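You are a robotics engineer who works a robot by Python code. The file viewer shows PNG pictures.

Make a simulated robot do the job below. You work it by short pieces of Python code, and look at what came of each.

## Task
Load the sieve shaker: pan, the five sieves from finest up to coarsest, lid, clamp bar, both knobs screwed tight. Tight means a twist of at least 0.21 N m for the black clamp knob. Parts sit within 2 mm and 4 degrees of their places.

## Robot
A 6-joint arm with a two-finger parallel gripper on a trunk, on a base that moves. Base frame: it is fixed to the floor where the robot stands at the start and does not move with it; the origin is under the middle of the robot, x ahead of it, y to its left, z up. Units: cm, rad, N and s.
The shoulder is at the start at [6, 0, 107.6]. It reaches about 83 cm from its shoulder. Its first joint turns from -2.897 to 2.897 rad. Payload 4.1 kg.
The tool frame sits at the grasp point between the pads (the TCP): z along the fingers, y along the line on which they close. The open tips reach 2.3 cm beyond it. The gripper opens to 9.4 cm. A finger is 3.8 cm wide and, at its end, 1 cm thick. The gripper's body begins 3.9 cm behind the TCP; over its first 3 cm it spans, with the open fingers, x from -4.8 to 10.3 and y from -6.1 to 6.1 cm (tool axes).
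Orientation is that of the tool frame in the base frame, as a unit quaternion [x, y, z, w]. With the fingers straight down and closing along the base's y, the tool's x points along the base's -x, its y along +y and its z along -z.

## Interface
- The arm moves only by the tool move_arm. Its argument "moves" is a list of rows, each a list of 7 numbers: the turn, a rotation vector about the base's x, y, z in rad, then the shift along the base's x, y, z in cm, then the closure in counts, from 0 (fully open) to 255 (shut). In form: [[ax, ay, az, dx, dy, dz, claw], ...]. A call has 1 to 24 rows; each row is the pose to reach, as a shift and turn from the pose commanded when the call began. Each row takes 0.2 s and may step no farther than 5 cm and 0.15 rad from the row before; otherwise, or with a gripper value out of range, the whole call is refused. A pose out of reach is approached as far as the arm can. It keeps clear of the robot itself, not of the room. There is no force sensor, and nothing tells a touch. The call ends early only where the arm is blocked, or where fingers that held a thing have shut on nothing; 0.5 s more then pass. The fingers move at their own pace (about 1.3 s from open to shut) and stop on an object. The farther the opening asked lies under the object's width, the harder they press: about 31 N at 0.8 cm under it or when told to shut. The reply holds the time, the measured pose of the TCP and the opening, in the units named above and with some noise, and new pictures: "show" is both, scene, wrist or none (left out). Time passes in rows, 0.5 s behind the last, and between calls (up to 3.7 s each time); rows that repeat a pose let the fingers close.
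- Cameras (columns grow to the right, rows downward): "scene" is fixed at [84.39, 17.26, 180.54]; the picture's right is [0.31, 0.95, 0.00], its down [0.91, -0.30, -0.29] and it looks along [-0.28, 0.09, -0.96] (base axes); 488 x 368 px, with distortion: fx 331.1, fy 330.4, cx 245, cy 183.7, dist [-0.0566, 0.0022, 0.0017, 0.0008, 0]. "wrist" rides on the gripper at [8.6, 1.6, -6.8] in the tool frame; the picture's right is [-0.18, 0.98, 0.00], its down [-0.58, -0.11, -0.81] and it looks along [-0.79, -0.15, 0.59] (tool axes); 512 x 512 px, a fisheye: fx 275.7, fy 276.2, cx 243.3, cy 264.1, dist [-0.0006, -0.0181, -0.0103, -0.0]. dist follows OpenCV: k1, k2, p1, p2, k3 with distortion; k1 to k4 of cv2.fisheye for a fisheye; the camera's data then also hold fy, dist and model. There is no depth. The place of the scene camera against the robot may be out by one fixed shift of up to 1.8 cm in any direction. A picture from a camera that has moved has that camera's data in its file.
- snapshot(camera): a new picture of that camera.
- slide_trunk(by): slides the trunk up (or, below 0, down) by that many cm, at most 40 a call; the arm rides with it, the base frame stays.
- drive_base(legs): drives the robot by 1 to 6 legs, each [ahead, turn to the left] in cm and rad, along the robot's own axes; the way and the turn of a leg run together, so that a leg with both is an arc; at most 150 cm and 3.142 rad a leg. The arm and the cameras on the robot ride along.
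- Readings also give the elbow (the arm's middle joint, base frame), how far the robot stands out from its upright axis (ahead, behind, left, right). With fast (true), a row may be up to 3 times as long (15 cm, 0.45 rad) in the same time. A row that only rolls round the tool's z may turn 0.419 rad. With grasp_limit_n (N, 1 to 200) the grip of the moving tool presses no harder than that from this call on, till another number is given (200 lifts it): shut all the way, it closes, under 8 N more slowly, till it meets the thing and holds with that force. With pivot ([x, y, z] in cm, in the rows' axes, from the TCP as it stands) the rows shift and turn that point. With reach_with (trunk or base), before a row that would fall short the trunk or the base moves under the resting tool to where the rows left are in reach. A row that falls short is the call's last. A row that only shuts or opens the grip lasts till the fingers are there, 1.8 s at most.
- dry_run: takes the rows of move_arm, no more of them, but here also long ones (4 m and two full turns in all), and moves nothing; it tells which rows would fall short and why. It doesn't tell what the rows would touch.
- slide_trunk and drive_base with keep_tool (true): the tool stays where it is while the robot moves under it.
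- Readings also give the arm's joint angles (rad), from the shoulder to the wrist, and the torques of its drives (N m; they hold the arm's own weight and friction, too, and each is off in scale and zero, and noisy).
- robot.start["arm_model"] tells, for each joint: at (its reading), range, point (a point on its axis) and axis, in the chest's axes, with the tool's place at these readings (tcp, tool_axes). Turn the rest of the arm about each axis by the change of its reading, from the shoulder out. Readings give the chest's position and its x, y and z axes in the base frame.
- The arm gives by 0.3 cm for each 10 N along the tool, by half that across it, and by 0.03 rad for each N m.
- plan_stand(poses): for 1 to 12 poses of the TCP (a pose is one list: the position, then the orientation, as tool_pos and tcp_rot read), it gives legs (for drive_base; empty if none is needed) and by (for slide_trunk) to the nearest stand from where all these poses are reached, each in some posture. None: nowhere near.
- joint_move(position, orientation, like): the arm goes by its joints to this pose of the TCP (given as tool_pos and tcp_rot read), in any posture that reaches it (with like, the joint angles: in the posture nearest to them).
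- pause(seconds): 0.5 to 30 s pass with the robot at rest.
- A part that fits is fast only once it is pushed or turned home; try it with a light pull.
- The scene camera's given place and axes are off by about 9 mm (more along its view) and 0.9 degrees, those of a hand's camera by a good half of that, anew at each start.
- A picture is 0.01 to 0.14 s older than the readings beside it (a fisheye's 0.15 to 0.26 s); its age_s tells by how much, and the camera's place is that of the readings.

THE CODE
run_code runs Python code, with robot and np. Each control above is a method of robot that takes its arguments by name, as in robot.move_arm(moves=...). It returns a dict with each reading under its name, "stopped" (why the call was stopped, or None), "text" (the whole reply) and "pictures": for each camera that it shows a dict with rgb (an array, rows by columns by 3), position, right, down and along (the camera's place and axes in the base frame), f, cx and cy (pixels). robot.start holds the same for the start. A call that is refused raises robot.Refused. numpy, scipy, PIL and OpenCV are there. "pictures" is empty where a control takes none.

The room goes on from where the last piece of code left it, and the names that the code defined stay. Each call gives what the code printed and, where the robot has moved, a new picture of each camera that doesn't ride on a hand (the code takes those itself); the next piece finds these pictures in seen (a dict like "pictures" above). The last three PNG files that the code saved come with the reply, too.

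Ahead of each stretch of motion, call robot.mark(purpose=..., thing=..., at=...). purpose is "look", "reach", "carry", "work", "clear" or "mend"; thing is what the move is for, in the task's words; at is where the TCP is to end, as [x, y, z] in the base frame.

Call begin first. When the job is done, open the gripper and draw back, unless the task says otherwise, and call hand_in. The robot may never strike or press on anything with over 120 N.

Request:
begin()

```text
The code runs in /workdir/runs/start0.
t: 0.0
tool_pos: [42.7, -5.44, 109.09]
tcp_rot: [-0.001, 1.0, -0.001, 0.0]
opening: 9.4
joint angles: [0.148, 0.054, 0.0, 1.981, 0.0, 1.107, -0.148]
joint torques: [-0.63, -9.33, -0.2, -6.74, -0.01, -0.08, -0.08]
elbow: [11.52, -0.47, 138.68]
trunk travel left (down, up): [-50.6, 8.4]
robot x, y, heading: [0.01, -0.11, -0.002]
stands out: [47.4, 25.5, 28.5, 26.8]
chest position: [0.1, 0.06, 107.64]
chest axes: [[1.0, 0.0, 0.0], [0.0, 1.0, 0.0], [0.0, 0.0, 1.0]]
at 0 s; pictures: scene
```

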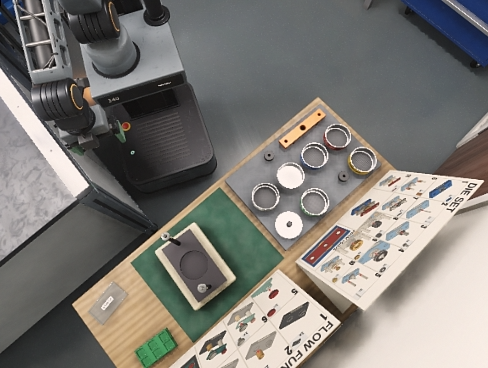

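```python
import numpy as np, cv2
from PIL import Image
s=robot.start
for k,v in s.items():
    if k!='pictures': print(k, v)
for k,p in s['pictures'].items():
    print(k,{a:b for a,b in p.items() if a!='rgb'})
r=robot.snapshot(camera='scene')
p=r['pictures']['scene']
Image.fromarray(p['rgb']).resize((488*3,368*3),Image.LANCZOS).save('scene.png')
w=robot.snapshot(camera='wrist')['pictures']['wrist']
print({a:b for a,b in w.items() if a!='rgb'})
Image.fromarray(w['rgb']).resize((1024,1024),Image.LANCZOS).save('wrist.png')
print([x for x in dir(robot) if not x.startswith('_')])
```

```text
stopped None
text t: 0.0
tool_pos: [42.7, -5.44, 109.09]
tcp_rot: [-0.001, 1.0, -0.001, 0.0]
opening: 9.4
joint angles: [0.148, 0.054, 0.0, 1.981, 0.0, 1.107, -0.148]
joint torques: [-0.63, -9.33, -0.2, -6.74, -0.01, -0.08, -0.08]
elbow: [11.52, -0.47, 138.68]
trunk travel left (down, up): [-50.6, 8.4]
robot x, y, heading: [0.01, -0.11, -0.002]
stands out: [47.4, 25.5, 28.5, 26.8]
chest position: [0.1, 0.06, 107.64]
chest axes: [[1.0, 0.0, 0.0], [0.0, 1.0, 0.0], [0.0, 0.0, 1.0]]
t 0.0
tool_pos [42.7, -5.44, 109.09]
tcp_rot [-0.001, 1.0, -0.001, 0.0]
opening 9.4
joint angles [0.148, 0.054, 0.0, 1.981, 0.0, 1.107, -0.148]
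joint torques [-0.63, -9.33, -0.2, -6.74, -0.01, -0.08, -0.08]
elbow [11.52, -0.47, 138.68]
trunk travel left (down, up) [-50.6, 8.4]
robot x, y, heading [0.01, -0.11, -0.002]
stands out [47.4, 25.5, 28.5, 26.8]
chest position [0.1, 0.06, 107.64]
chest axes [[1.0, 0.0, 0.0], [0.0, 1.0, 0.0], [0.0, 0.0, 1.0]]
arm_model {'at': [0.14835, 0.05445, 0.0, 1.98095, -0.00017, 1.10602, -0.148], 'range': [[-2.86234, 2.86234], [-1.46608, 2.05949], [0.0, 0.0], [0.03491, 2.56563], [-2.86234, 2.86234], [-2.00713, 2.00713], [-3.00197, 3.00197]], 'point': [[6.0, 0.0, -16.08], [6.0, -0.01, 0.01], [6.51, -0.08, 9.36], [11.26, -0.79, 30.98], [22.4, -2.46, 29.39], [42.65, -5.48, 19.12], [42.65, -5.49, 12.12]], 'axis': [[0.0, 0.0, -1.0], [0.1479, 0.989, 0.0], [0.0, 0.0, 0.0], [0.1479, 0.989, 0.0], [0.8841, -0.1322, -0.4481], [0.1477, 0.989, -0.0002], [0.0, -0.0002, -1.0]], 'slides': [False, False, False, False, False, False, False], 'tcp': [42.65, -5.49, 1.42], 'tool_axes': [[-1.0, 0.0003, 0.0], [0.0003, 1.0, -0.0002], [0.0, -0.0002, -1.0]]}
scene {'position': array([ 84.39,  17.26, 180.54]), 'right': array([0.3119, 0.9501, 0.    ]), 'down': array([ 0.909 , -0.2984, -0.2911]), 'along': array([-0.2766,  0.0908, -0.9567]), 'f': 331.1, 'cx': 245.0, 'cy': 183.7, 'fy': 330.4, 'dist': array([-0.0566,  0.0022,  0.0017,  0.0008,  0.    ]), 'model': 'radial', 'age_s': 0.12}
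wrist {'position': array([ 34.02,  -3.9 , 115.95]), 'right': array([ 1.854e-01,  9.826e-01, -1.000e-04]), 'down': array([ 0.5802, -0.1094,  0.8071]), 'along': array([ 0.7931, -0.1497, -0.5904]), 'f': 275.7, 'cx': 243.3, 'cy': 264.1, 'fy': 276.2, 'dist': array([-0.0006, -0.0181, -0.0103, -0.    ]), 'model': 'fisheye', 'age_s': 0.159}
{'position': array([ 34.02,  -3.9 , 115.95]), 'right': array([ 1.854e-01,  9.826e-01, -1.000e-04]), 'down': array([ 0.5802, -0.1094,  0.8071]), 'along': array([ 0.7931, -0.1497, -0.5904]), 'f': 275.7, 'cx': 243.3, 'cy': 264.1, 'fy': 276.2, 'dist': array([-0.0006, -0.0181, -0.0103, -0.    ]), 'model': 'fisheye', 'age_s': 0.159}
['Refused', 'start']
at 0 s; pictures: scene.png, wrist.png
```

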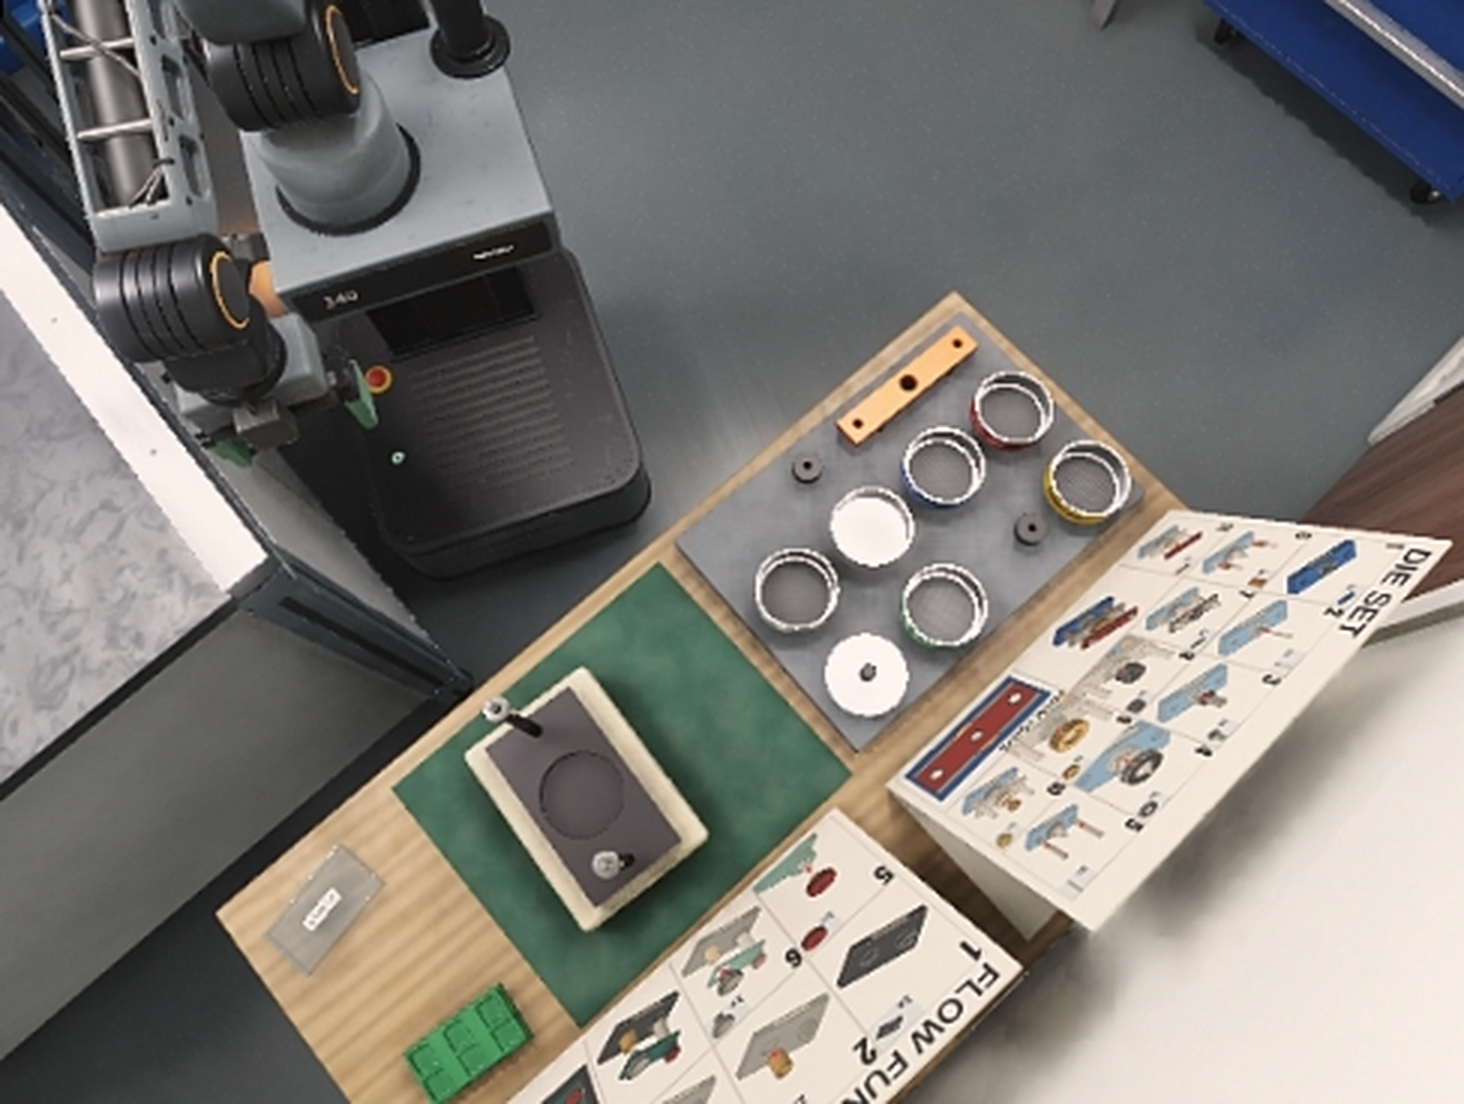

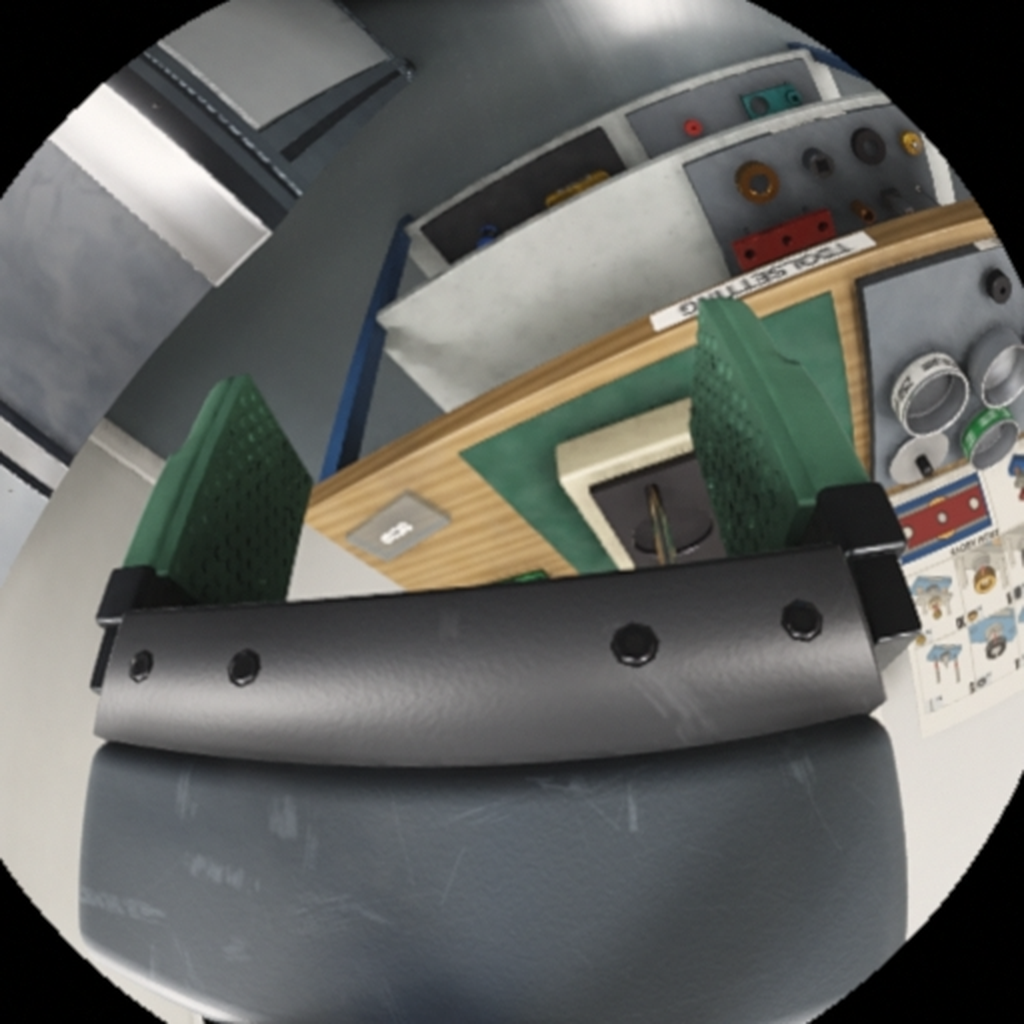

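```python
from scipy.spatial.transform import Rotation as Rot
from scipy.optimize import least_squares
def K(p): return np.array([[p['f'],0,p['cx']],[0,p['fy'],p['cy']],[0,0,1.]])
def Rc(p):
    M=np.array([p['right'],p['down'],p['along']],float).T
    u,_,vt=np.linalg.svd(M); return u@vt
def ray(p,uv):
    uv=np.asarray(uv,float).reshape(-1,2)
    if p['model']=='fisheye':
        x=(uv[:,0]-p['cx'])/p['f']; y=(uv[:,1]-p['cy'])/p['fy']
        td=np.hypot(x,y); k=p['dist']; t=td.copy()
        for _ in range(20):
            f=t*(1+k[0]*t**2+k[1]*t**4+k[2]*t**6+k[3]*t**8)-td
            df=1+3*k[0]*t**2+5*k[1]*t**4+7*k[2]*t**6+9*k[3]*t**8
            t=np.clip(t-f/df,0,1.3)
        s_=np.sin(t)/np.maximum(td,1e-9)
        d=np.stack([x*s_,y*s_,np.cos(t)],1)
    else:
        n=cv2.undistortPoints(uv.reshape(-1,1,2),K(p),np.array(p['dist'],float)).reshape(-1,2)
        d=np.c_[n,np.ones(len(n))]; d/=np.linalg.norm(d,axis=1)[:,None]
    return d@Rc(p).T
def proj(p,X):
    X=np.asarray(X,float).reshape(-1,3)
    c=(X-p['position'])@Rc(p); k=p['dist']
    if p['model']=='fisheye':
        r=np.hypot(c[:,0],c[:,1]); t=np.arctan2(r,c[:,2])
        td=t*(1+k[0]*t**2+k[1]*t**4+k[2]*t**6+k[3]*t**8)
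        td=np.where(t>1.3,t+5,td)
        s_=td/np.maximum(r,1e-9); x=c[:,0]*s_; y=c[:,1]*s_
    else:
        a=c[:,0]/c[:,2]; b=c[:,1]/c[:,2]; r2=a*a+b*b
        g=1+k[0]*r2+k[1]*r2**2+k[4]*r2**3
        x=a*g+2*k[2]*a*b+k[3]*(r2+2*a*a); y=b*g+k[2]*(r2+2*b*b)+2*k[3]*a*b
    return np.stack([x*p['f']+p['cx'],y*p['fy']+p['cy']],1)
def onz(p,uv,z):
    d=ray(p,uv); t=(z-p['position'][2])/d[:,2]
    return p['position']+d*t[:,None]
def tri(obs):
    A=np.zeros((3,3));b=np.zeros(3)
    for p,uv in obs:
        d=ray(p,uv)[0]; M=np.eye(3)-np.outer(d,d); A+=M; b+=M@p['position']
    X=np.linalg.solve(A,b)
    return X,[np.round(proj(p,X)[0]-uv,1) for p,uv in obs]
def snap(cam,n=6):
    ps=[robot.snapshot(camera=cam)['pictures'][cam] for _ in range(n)]
    p=dict(ps[-1]); p['img']=np.mean([q['rgb'].astype(float) for q in ps],0)
    for k in ['position','right','down','along']: p[k]=np.mean([q[k] for q in ps],0)
    p['rgb']=np.clip(p['img']+.5,0,255).astype(np.uint8)
    return p
def crop(p,box,sc,name,grid=0):
    im=Image.fromarray(p['rgb']).crop(box).resize(((box[2]-box[0])*sc,(box[3]-box[1])*sc),Image.BICUBIC)
    im.save(name); return im
S0=snap('scene',12); W0=snap('wrist',8)
crop(S0,(220,90,390,260),7,'a.png')
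crop(S0,(140,205,260,325),9,'b.png')
crop(W0,(400,110,512,260),8,'c.png')
print(robot.snapshot(camera='scene')['text'])
```

```text
taken
at 0 s; pictures: a.png, b.png, c.png
```

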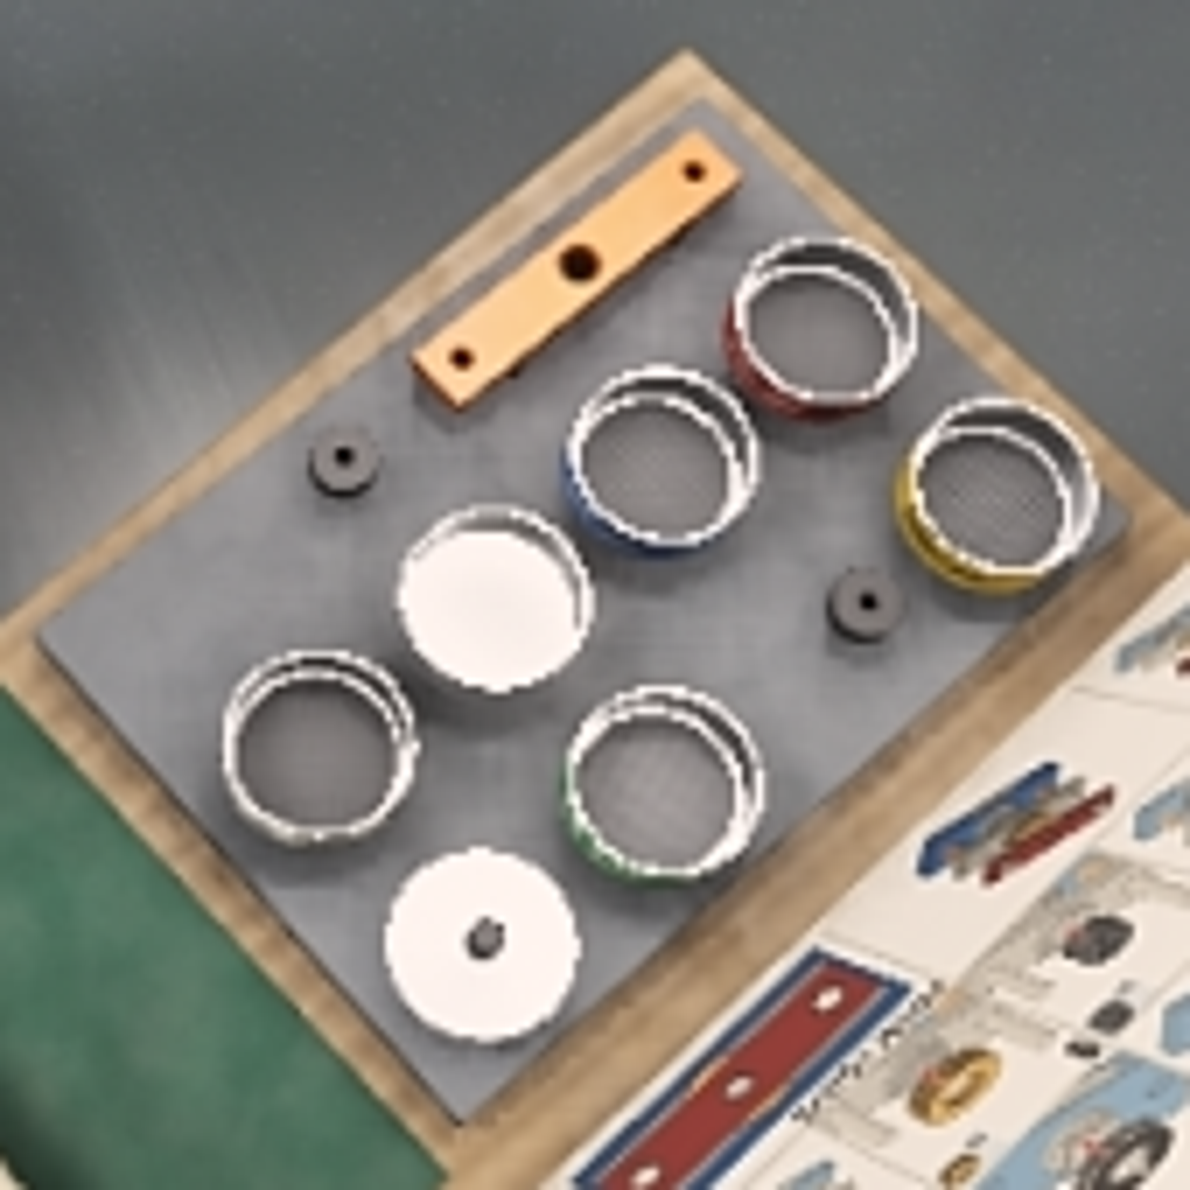

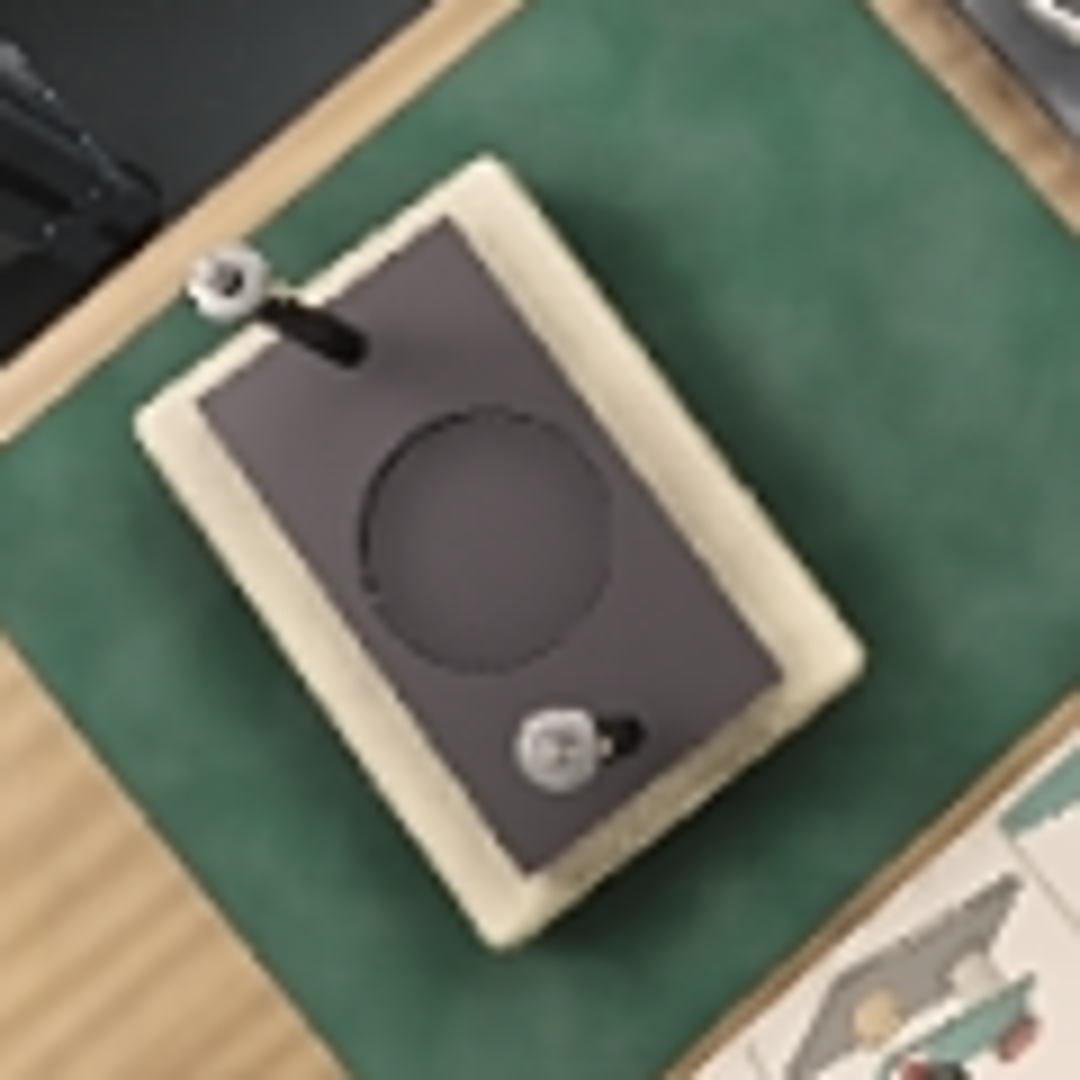

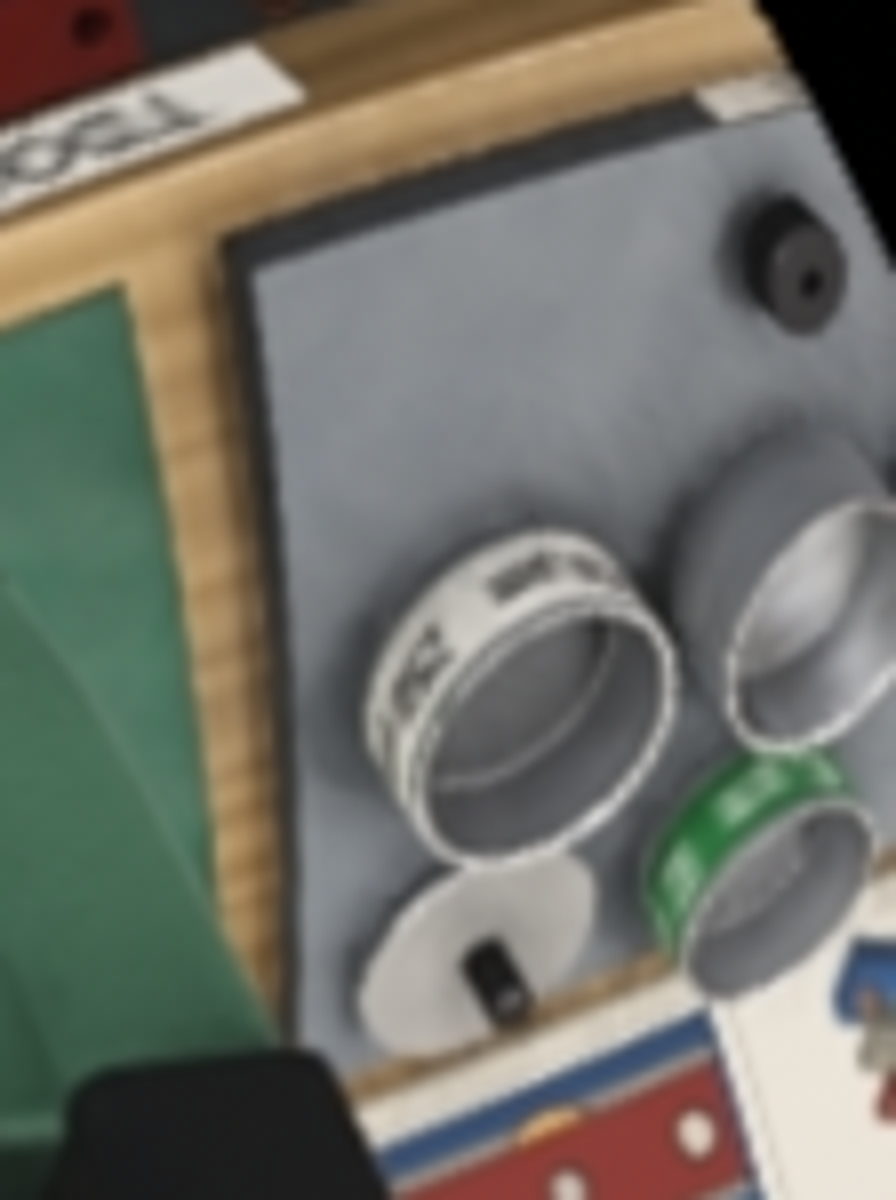

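```python
def uc(box,sc,x,y): return np.array([box[0]+(x+.5)/sc-.5, box[1]+(y+.5)/sc-.5])
A_=lambda x,y: uc((220,90),7,x,y); B_=lambda x,y: uc((140,205),9,x,y); C_=lambda x,y: uc((400,110),8,x,y)
F_=lambda x,y: uc((0,0),3,x,y); G_=lambda x,y: uc((0,0),2,x,y)
np.set_printoptions(precision=3,suppress=True,linewidth=150)
for n,a,b in [('tray corner',A_(38,632),C_(255,272)),('knob1',A_(343,456),C_(810,282)),('lid knob',A_(487,936),C_(510,1000)),
  ('mat corner',F_(660,562),C_(122,285)),('mat corner2',F_(392,790),G_(459,454)),('plate corner',B_(197,403),G_(590,488)),('rod base',B_(350,348),G_(653,490)),('table corner',F_(216,913),G_(296,510)),('label',F_(322,908),G_(397,531))]:
    print(n,tri([(S0,a),(W0,b)]))
crop(W0,(265,185,375,295),9,'c.png')
```

```text
tray corner (array([53.276, 20.918, 83.341]), [array([-0.2,  0.4]), array([ 0.7, -0.3])])
knob1 (array([50.42 , 35.992, 85.373]), [array([-0.2,  0.7]), array([ 0.8, -0.3])])
lid knob (array([72.489, 34.451, 86.016]), [array([-0.3,  0.5]), array([ 0.7, -0.2])])
mat corner (array([54.53 , 18.721, 81.976]), [array([-0.2,  0.3]), array([ 0.6, -0.3])])
mat corner2 (array([ 68.453, -12.947,  81.723]), [array([-0.,  0.]), array([ 0., -0.])])
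plate corner (array([68.395, -1.978, 87.457]), [array([ 0.1, -0. ]), array([-0.1,  0. ])])
rod base (array([68.391,  3.086, 88.365]), [array([-0.1,  0.1]), array([ 0.2, -0.1])])
table corner (array([ 74.449, -32.564,  80.479]), [array([-0.2,  0. ]), array([ 0.2, -0.1])])
label (array([ 77.266, -21.517,  82.755]), [array([-0.1,  0. ]), array([ 0.1, -0.1])])
at 0 s; pictures: c.png
```

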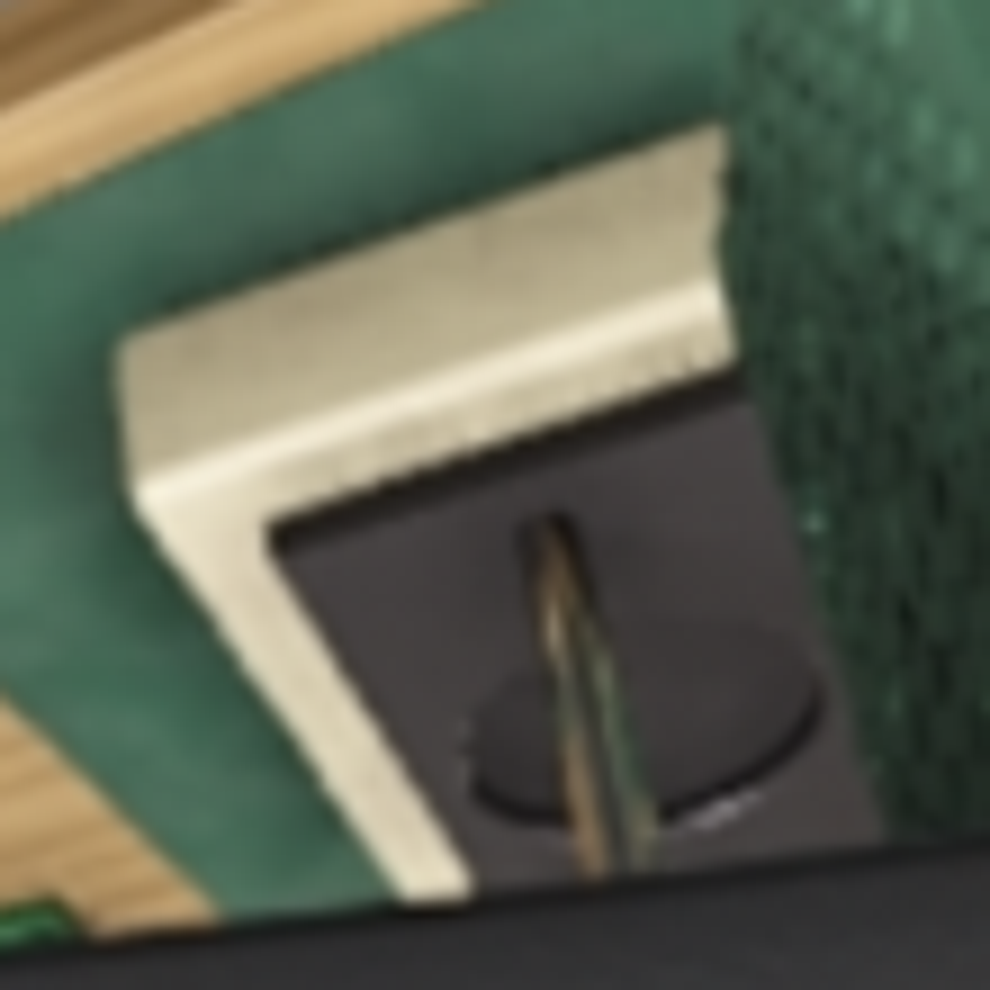

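```python
pts={'white':(A_(320,745),87),'pan':(A_(497,597),87),'green':(A_(667,780),87),'blue':(A_(664,456),87),'red':(A_(826,322),87),'yellow':(A_(1004,486),87),
'lid':(A_(483,944),84.5),'knob1':(A_(343,456),85.5),'knob2':(A_(868,601),85.5),'barL':(A_(461,357),85.5),'barC':(A_(579,263),85.5),'barR':(A_(694,171),85.5),
'seat':(B_(487,540),88),'rod1':(B_(350,348),88),'rod2':(B_(625,735),88),'tc1':(A_(687,47),82),'tc2':(F_(216,913),82),'tc3':(F_(660,535),82),
'board_a':(F_(888,785),82),'board_b':(F_(1172,510),82),'board2':(F_(835,808),82),
'cab_corner_floor':(F_(470,685),0),'cab_top':(F_(270,560),88),'base_fl':(F_(650,480),20),'base_fr':(F_(400,560),20)}
for n,(uv,z) in pts.items(): print(n,onz(S0,uv,z)[0])
print('pan dia',np.linalg.norm(onz(S0,A_(398,597),87)-onz(S0,A_(595,597),87)))
print('lid dia',np.linalg.norm(onz(S0,A_(386,944),84.5)-onz(S0,A_(581,944),84.5)))
print('seat dia',np.linalg.norm(onz(S0,B_(358,540),88)-onz(S0,B_(613,540),88)))
print('knob dia',np.linalg.norm(onz(S0,A_(308,456),85.5)-onz(S0,A_(378,456),85.5)))
for z in [100,105,108,110,112,115]: print(z,onz(S0,B_(228,281),z),onz(S0,B_(558,748),z))
def topview(p,z,x0,x1,y0,y1,res):
    xs=np.arange(x1,x0,-res); ys=np.arange(y1,y0,-res)
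    X,Y=np.meshgrid(xs,ys,indexing='ij')
    uv=proj(p,np.stack([X.ravel(),Y.ravel(),np.full(X.size,z)],1)).astype(np.float32)
    return cv2.remap(p['rgb'],uv[:,0].reshape(X.shape),uv[:,1].reshape(X.shape),cv2.INTER_CUBIC)
Image.fromarray(topview(S0,83,-10,120,-60,90,.15)).save('a.png')
Image.fromarray(topview(S0,0,-60,130,-100,100,.2)).save('b.png')
```

```text
white [62.769 30.592 87.   ]
pan [58.957 39.902 87.   ]
green [68.701 43.824 87.   ]
blue [55.148 49.092 87.   ]
red [51.413 58.366 87.   ]
yellow [61.042 62.725 87.   ]
lid [72.454 34.593 84.5  ]
knob1 [50.278 36.112 85.5  ]
knob2 [63.735 55.55  85.5  ]
barL [47.415 42.719 85.5  ]
barC [44.693 49.446 85.5  ]
barR [41.933 56.219 85.5  ]
seat [75.217  5.516 88.   ]
rod1 [68.32   3.057 88.   ]
rod2 [81.976  7.881 88.   ]
tc1 [33.939 59.912 82.   ]
tc2 [ 74.611 -31.762  82.   ]
tc3 [51.653 19.663 82.   ]
board_a [82.994 33.244 82.   ]
board_b [65.854 72.063 82.   ]
board2 [83.427 27.619 82.   ]
cab_corner_floor [ 41.207 -19.936   0.   ]
cab_top [ 44.054 -17.817  88.   ]
base_fl [20.923 22.437 20.   ]
base_fr [ 21.486 -22.133  20.   ]
pan dia 8.4027426859423
lid dia 8.163508415344698
seat dia 7.759141039171364
knob dia 3.086734207330917
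100 [[ 67.634   2.206 100.   ]] [[ 82.065   7.349 100.   ]]
105 [[ 68.674   3.141 105.   ]] [[ 82.209   7.964 105.   ]]
108 [[ 69.298   3.702 108.   ]] [[ 82.296   8.333 108.   ]]
110 [[ 69.715   4.075 110.   ]] [[ 82.354   8.579 110.   ]]
112 [[ 70.131   4.449 112.   ]] [[ 82.411   8.825 112.   ]]
115 [[ 70.755   5.01  115.   ]] [[ 82.498   9.195 115.   ]]
at 0 s; pictures: a.png, b.png
```

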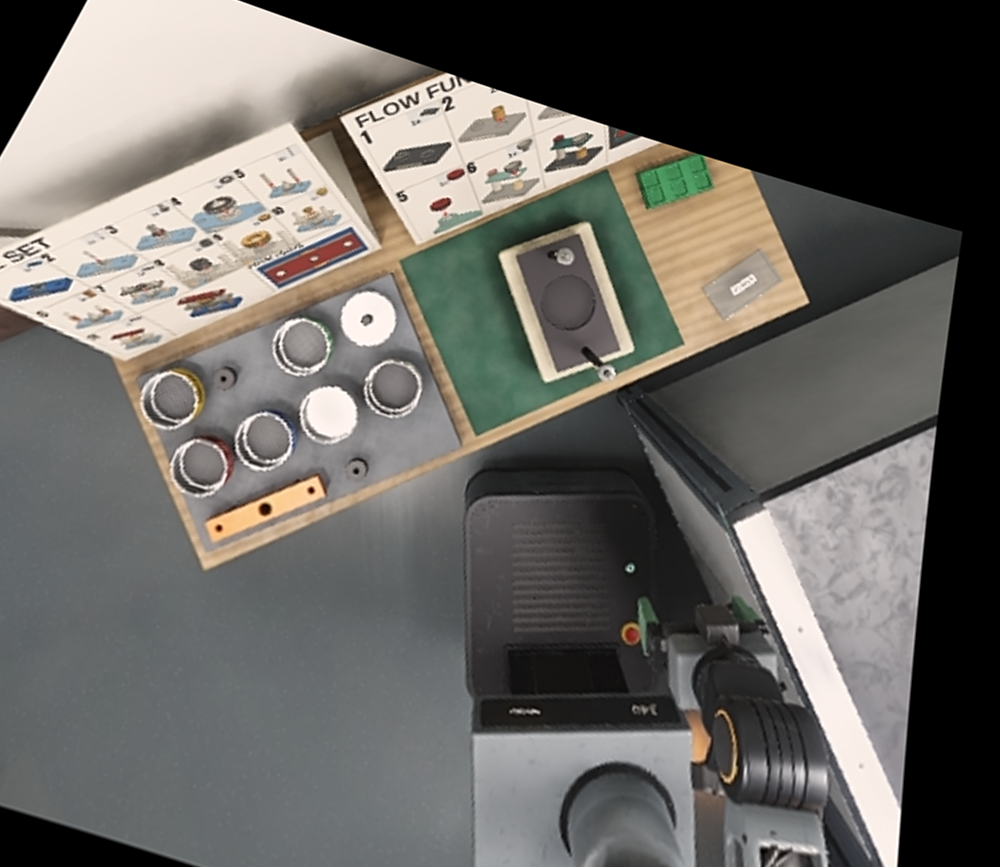

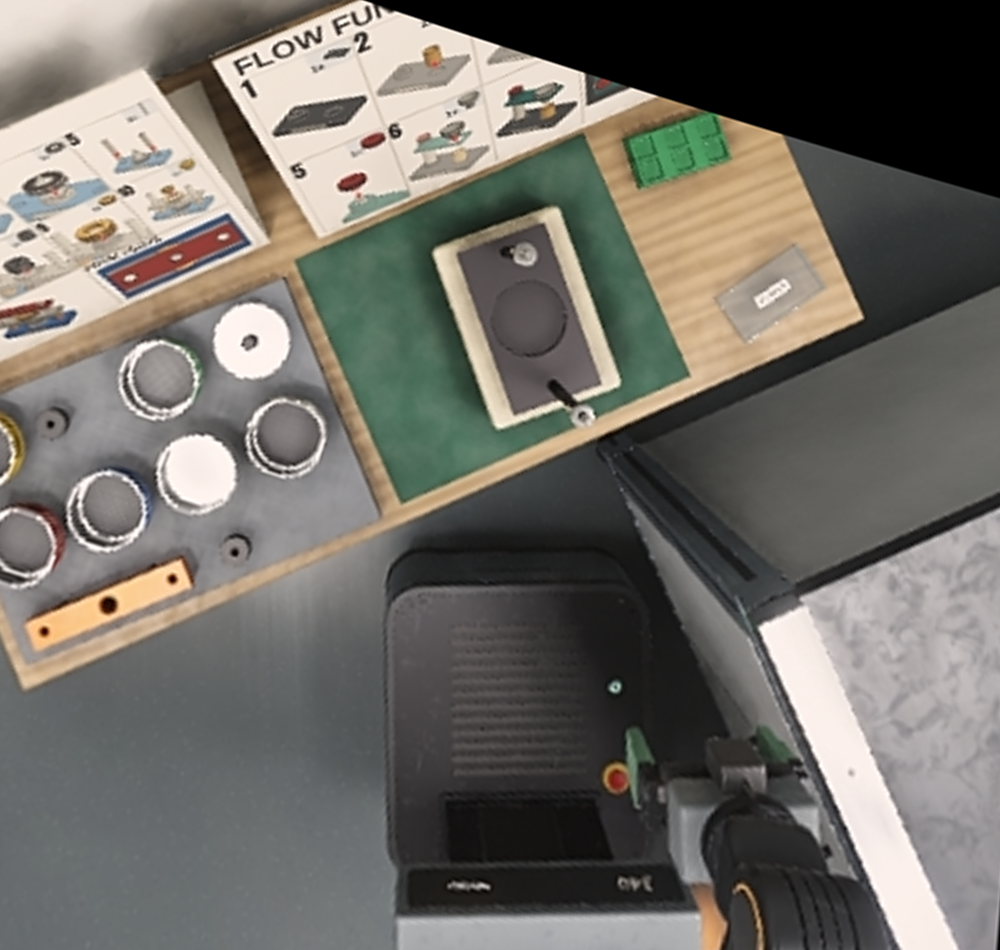

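```python
crop(S0,(25,65,145,170),9,'a.png')
crop(W0,(150,0,500,260),4,'b.png')
nv=np.array([np.cos(.418),np.sin(.418),0]); tv=np.array([-np.sin(.418),np.cos(.418),0])
def nt(X): X=np.asarray(X); return np.array([X@nv,X@tv,X[...,2]]).T
print('leg foot',nt(onz(W0,G_(406,218),0)), nt(onz(W0,G_(792,44),0)))
for z in [10,15,20,25]: print('low shelf',z,nt(onz(W0,G_(408,228),z)),nt(onz(W0,G_(805,50),z)))
for z in [40,45,50,55]: print('mid shelf',z,nt(onz(W0,G_(377,316),z)),nt(onz(W0,G_(870,92),z)))
print('cab',nt(onz(W0,G_(412,68),0)),tri([(S0,F_(270,560)),(W0,G_(272,232))]))
AM=robot.start['arm_model']
def fk(q,all_=False):
    T=np.eye(4); Ts=[]
    for i in range(7):
        a=np.array(AM['axis'][i]); 
        if np.linalg.norm(a)>0:
            R=Rot.from_rotvec(a/np.linalg.norm(a)*(q[i]-AM['at'][i])).as_matrix(); pt=np.array(AM['point'][i])
            M=np.eye(4); M[:3,:3]=R; M[:3,3]=pt-R@pt; T=T@M
        Ts.append(T)
    P=T[:3,:3]@np.array(AM['tcp'])+T[:3,3]; R=T[:3,:3]@np.array(AM['tool_axes']).T
    if all_: return P,R,[Ts[i][:3,:3]@np.array(AM['point'][i])+Ts[i][:3,3] for i in range(7)]
    return P,R
R0=Rot.from_quat([0,1,0,0])
def ori(psi_deg): return Rot.from_euler('z',psi_deg,degrees=True)*R0
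poses=[list(p)+list(ori(a).as_quat()) for p,a in [((61,62.7,86),0),((61,62.7,95),0),((82,7.9,112),0),((75.2,5.5,90),-18),((75.2,5.5,114),-18),((44.7,49.4,85.5),90),((50.3,36.1,85.5),0),((62.8,30.6,86),-18)]]
print(robot.plan_stand(poses=[[float(x) for x in p] for p in poses]))
```

```text
leg foot [[ 56.711 -57.448   0.   ]] [[57.959 38.376  0.   ]]
low shelf 10 [[ 56.382 -55.102  10.   ]] [[57.419 35.989 10.   ]]
low shelf 15 [[ 55.114 -53.322  15.   ]] [[56.102 33.471 15.   ]]
low shelf 20 [[ 53.845 -51.541  20.   ]] [[54.785 30.953 20.   ]]
low shelf 25 [[ 52.577 -49.761  25.   ]] [[53.468 28.434 25.   ]]
mid shelf 40 [[ 57.73  -58.231  40.   ]] [[58.513 29.918 40.   ]]
mid shelf 45 [[ 55.872 -55.541  45.   ]] [[56.603 26.805 45.   ]]
mid shelf 50 [[ 54.014 -52.852  50.   ]] [[54.694 23.692 50.   ]]
mid shelf 55 [[ 52.156 -50.162  55.   ]] [[52.784 20.578 55.   ]]
cab [[ 29.838 -34.985   0.   ]] (array([ 43.189, -18.507,  85.958]), [array([ 0.3, -0. ]), array([-0.6,  0.2])])
{'stopped': None, 'text': 'legs: [[0.0, 0.588], [27.04, 0.0], [0.0, -0.326]]\nby: 0.0', 'legs': [[0.0, 0.588], [27.04, 0.0], [0.0, -0.326]], 'by': 0.0, 'pictures': {}}
at 0 s; pictures: scene, a.png, b.png
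```

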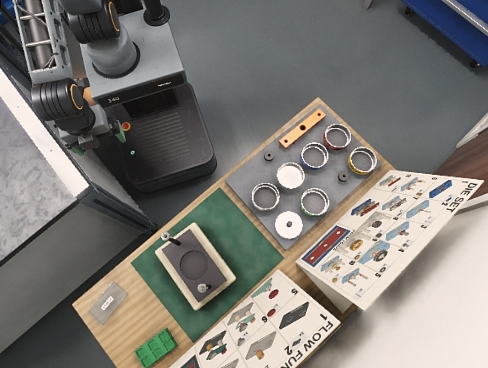

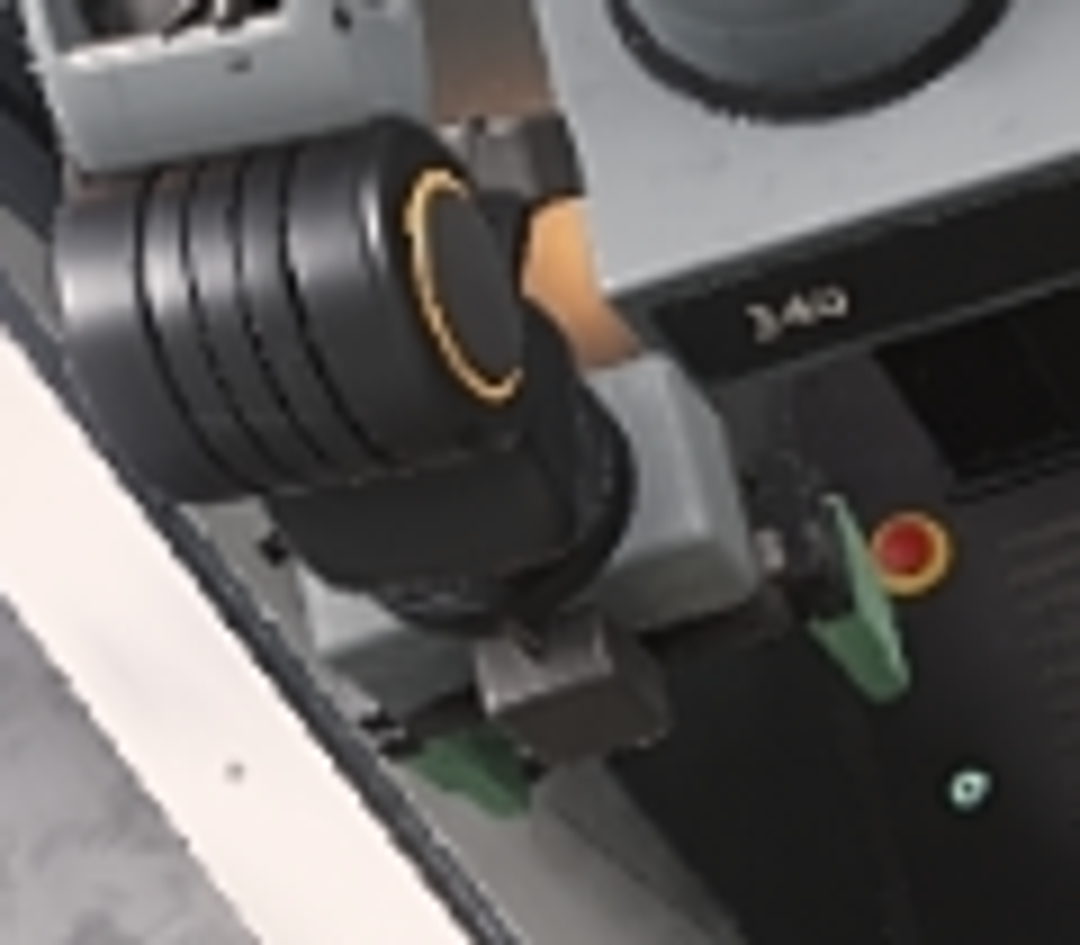

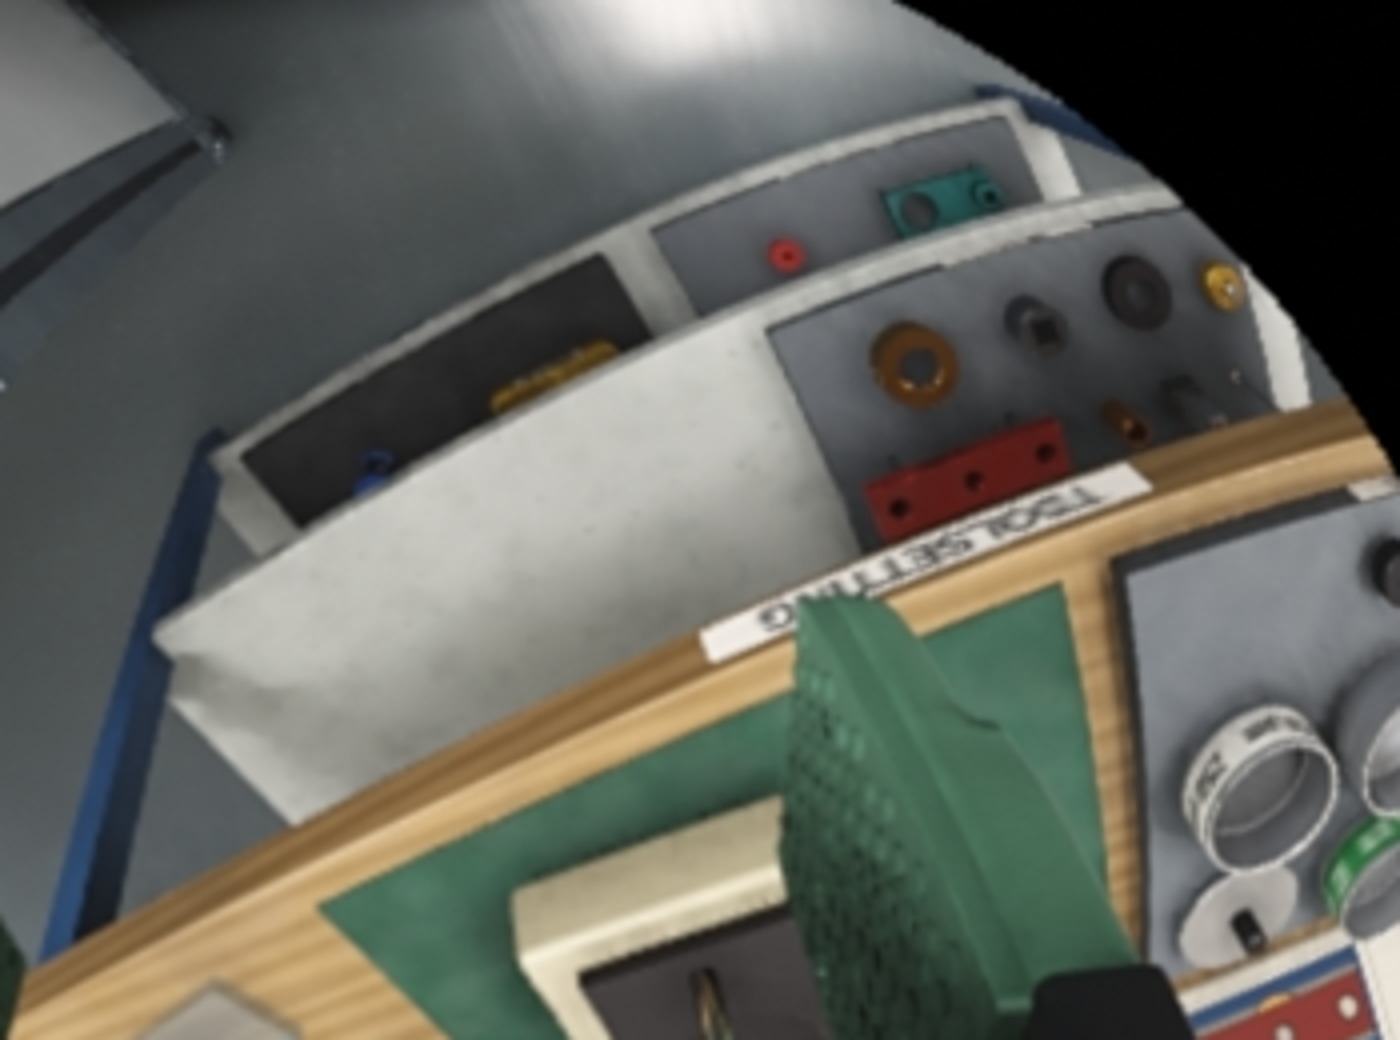

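```python
LOG=[]
def show(r):
    global LAST
    LAST=r; LOG.append({k:v for k,v in r.items() if k!='pictures'})
    print('t',r.get('t'),'stopped',r.get('stopped'),'pos',r.get('tool_pos'),'rot',r.get('tcp_rot'),'open',r.get('opening'))
    print('  q',r.get('joint angles'),'tau',r.get('joint torques'),'chest',r.get('chest position'),'base',r.get('robot x, y, heading'))
robot.mark(purpose='reach',thing='pan',at=[63.0,23.5,109.1])
r=robot.drive_base(legs=[[4,0.5],[20.5,-0.06]]); show(r); print(r['text'])
S1=snap('scene',8); W1=snap('wrist',8)
crop(W1,(0,0,512,512),2,'a.png'); crop(S1,(100,0,420,330),3,'b.png')
```

```text
t 3.1 stopped None pos [63.22, 22.89, 109.11] rot [-0.213, 0.977, -0.001, 0.0] open 9.4
  q [0.148, 0.054, 0.0, 1.981, 0.0, 1.107, -0.148] tau [-0.3, -9.25, -0.1, -6.69, -0.02, -0.21, -0.07] chest [22.24, 10.19, 107.69] base [22.33, 10.17, 0.43]
t: 3.1
tool_pos: [63.22, 22.89, 109.11]
tcp_rot: [-0.213, 0.977, -0.001, 0.0]
opening: 9.4
joint angles: [0.148, 0.054, 0.0, 1.981, 0.0, 1.107, -0.148]
joint torques: [-0.3, -9.25, -0.1, -6.69, -0.02, -0.21, -0.07]
elbow: [32.74, 14.28, 138.61]
trunk travel left (down, up): [-50.6, 8.4]
robot x, y, heading: [22.33, 10.17, 0.43]
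stands out: [47.4, 26.1, 28.5, 26.8]
chest position: [22.24, 10.19, 107.69]
chest axes: [[0.9089, 0.4169, 0.0007], [-0.4169, 0.9089, -0.0001], [-0.0006, -0.0002, 1.0]]
at 3 s; pictures: scene, a.png, b.png
```

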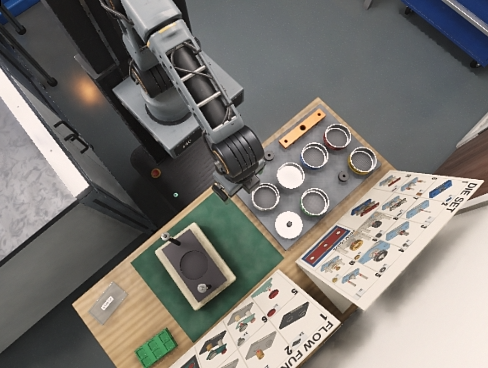

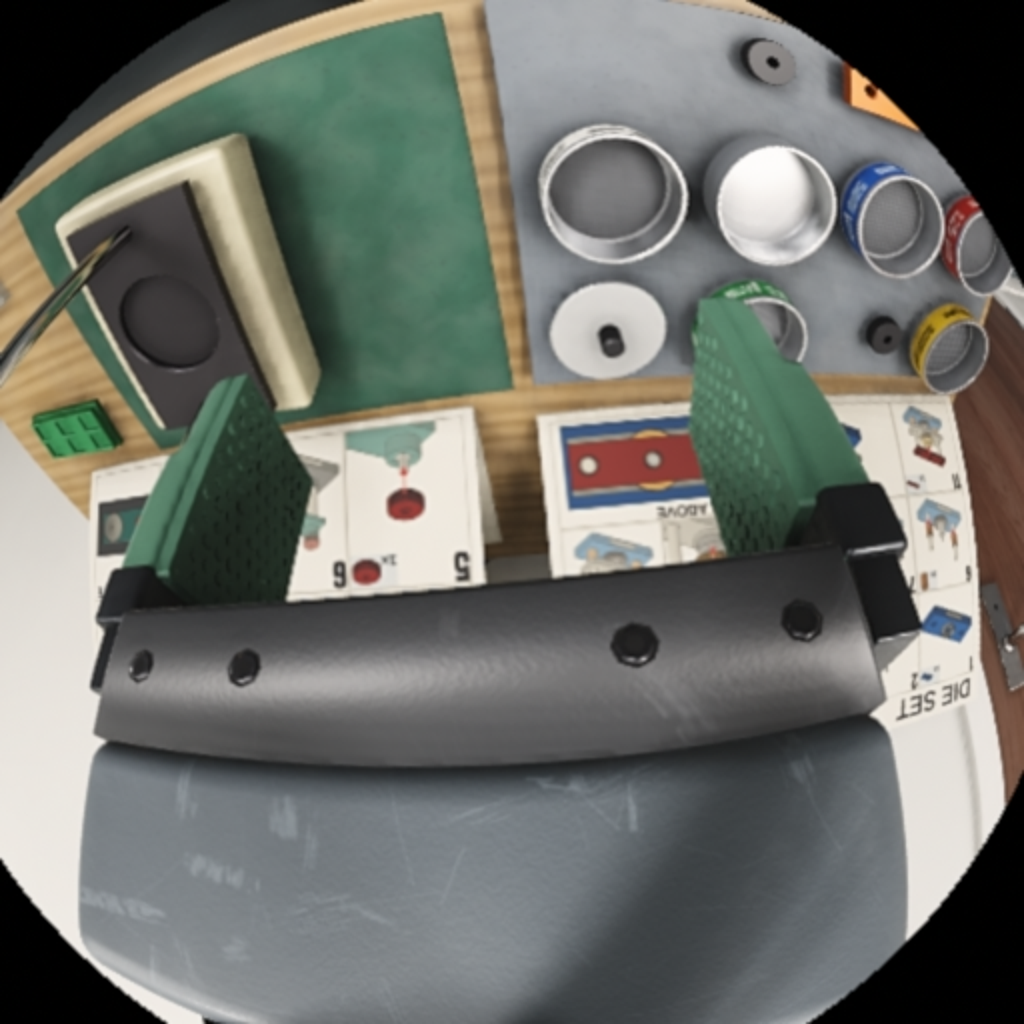

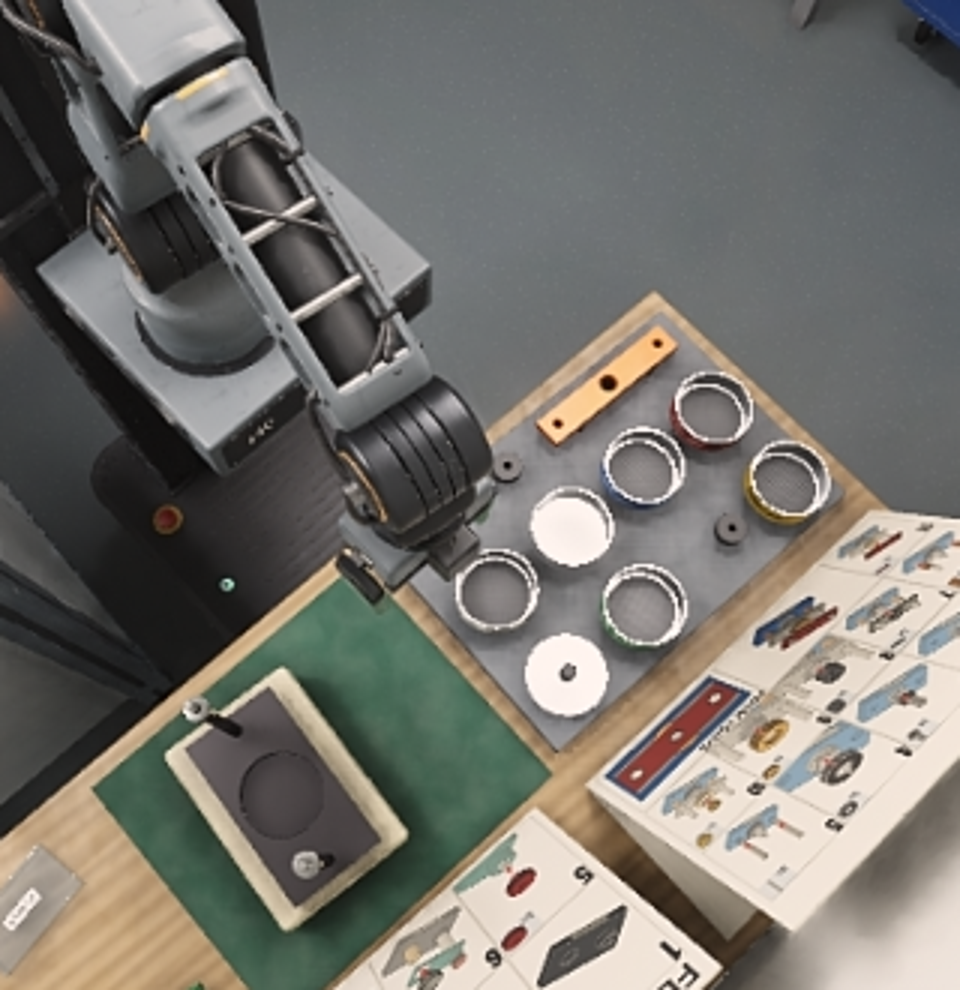

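```python
def vcam(p,X,half,N=500,up=(0,0,1)):
    X=np.asarray(X,float); a=X-p['position']; D=np.linalg.norm(a); a/=D
    r_=np.cross(a,up); r_/=np.linalg.norm(r_); d_=np.cross(a,r_)
    g=np.linspace(-half,half,N); U,V=np.meshgrid(g,g)
    P=X+U.reshape(-1,1)*r_+V.reshape(-1,1)*d_
    uv=proj(p,P).astype(np.float32)
    return cv2.remap(p['rgb'],uv[:,0].reshape(N,N),uv[:,1].reshape(N,N),cv2.INTER_LANCZOS4)
POS={n:onz(S0,*pts[n])[0] for n in pts}
def sheet(ims,cols,name):
    while len(ims)%cols: ims=ims+[np.zeros_like(ims[0])]
    Image.fromarray(np.vstack([np.hstack(ims[i:i+cols]) for i in range(0,len(ims),cols)])).save(name)
sheet([vcam(W1,POS[n]-[0,0,1.5],6,450) for n in ['blue','red','yellow','green']]+[vcam(W0,POS[n]-[0,0,1.5],6,450) for n in ['white','green']],3,'a.png')
crop(W1,(256,0,512,210),5,'b.png'); crop(W1,(0,50,180,230),6,'c.png')
```

```text
at 3 s; pictures: a.png, b.png, c.png
```

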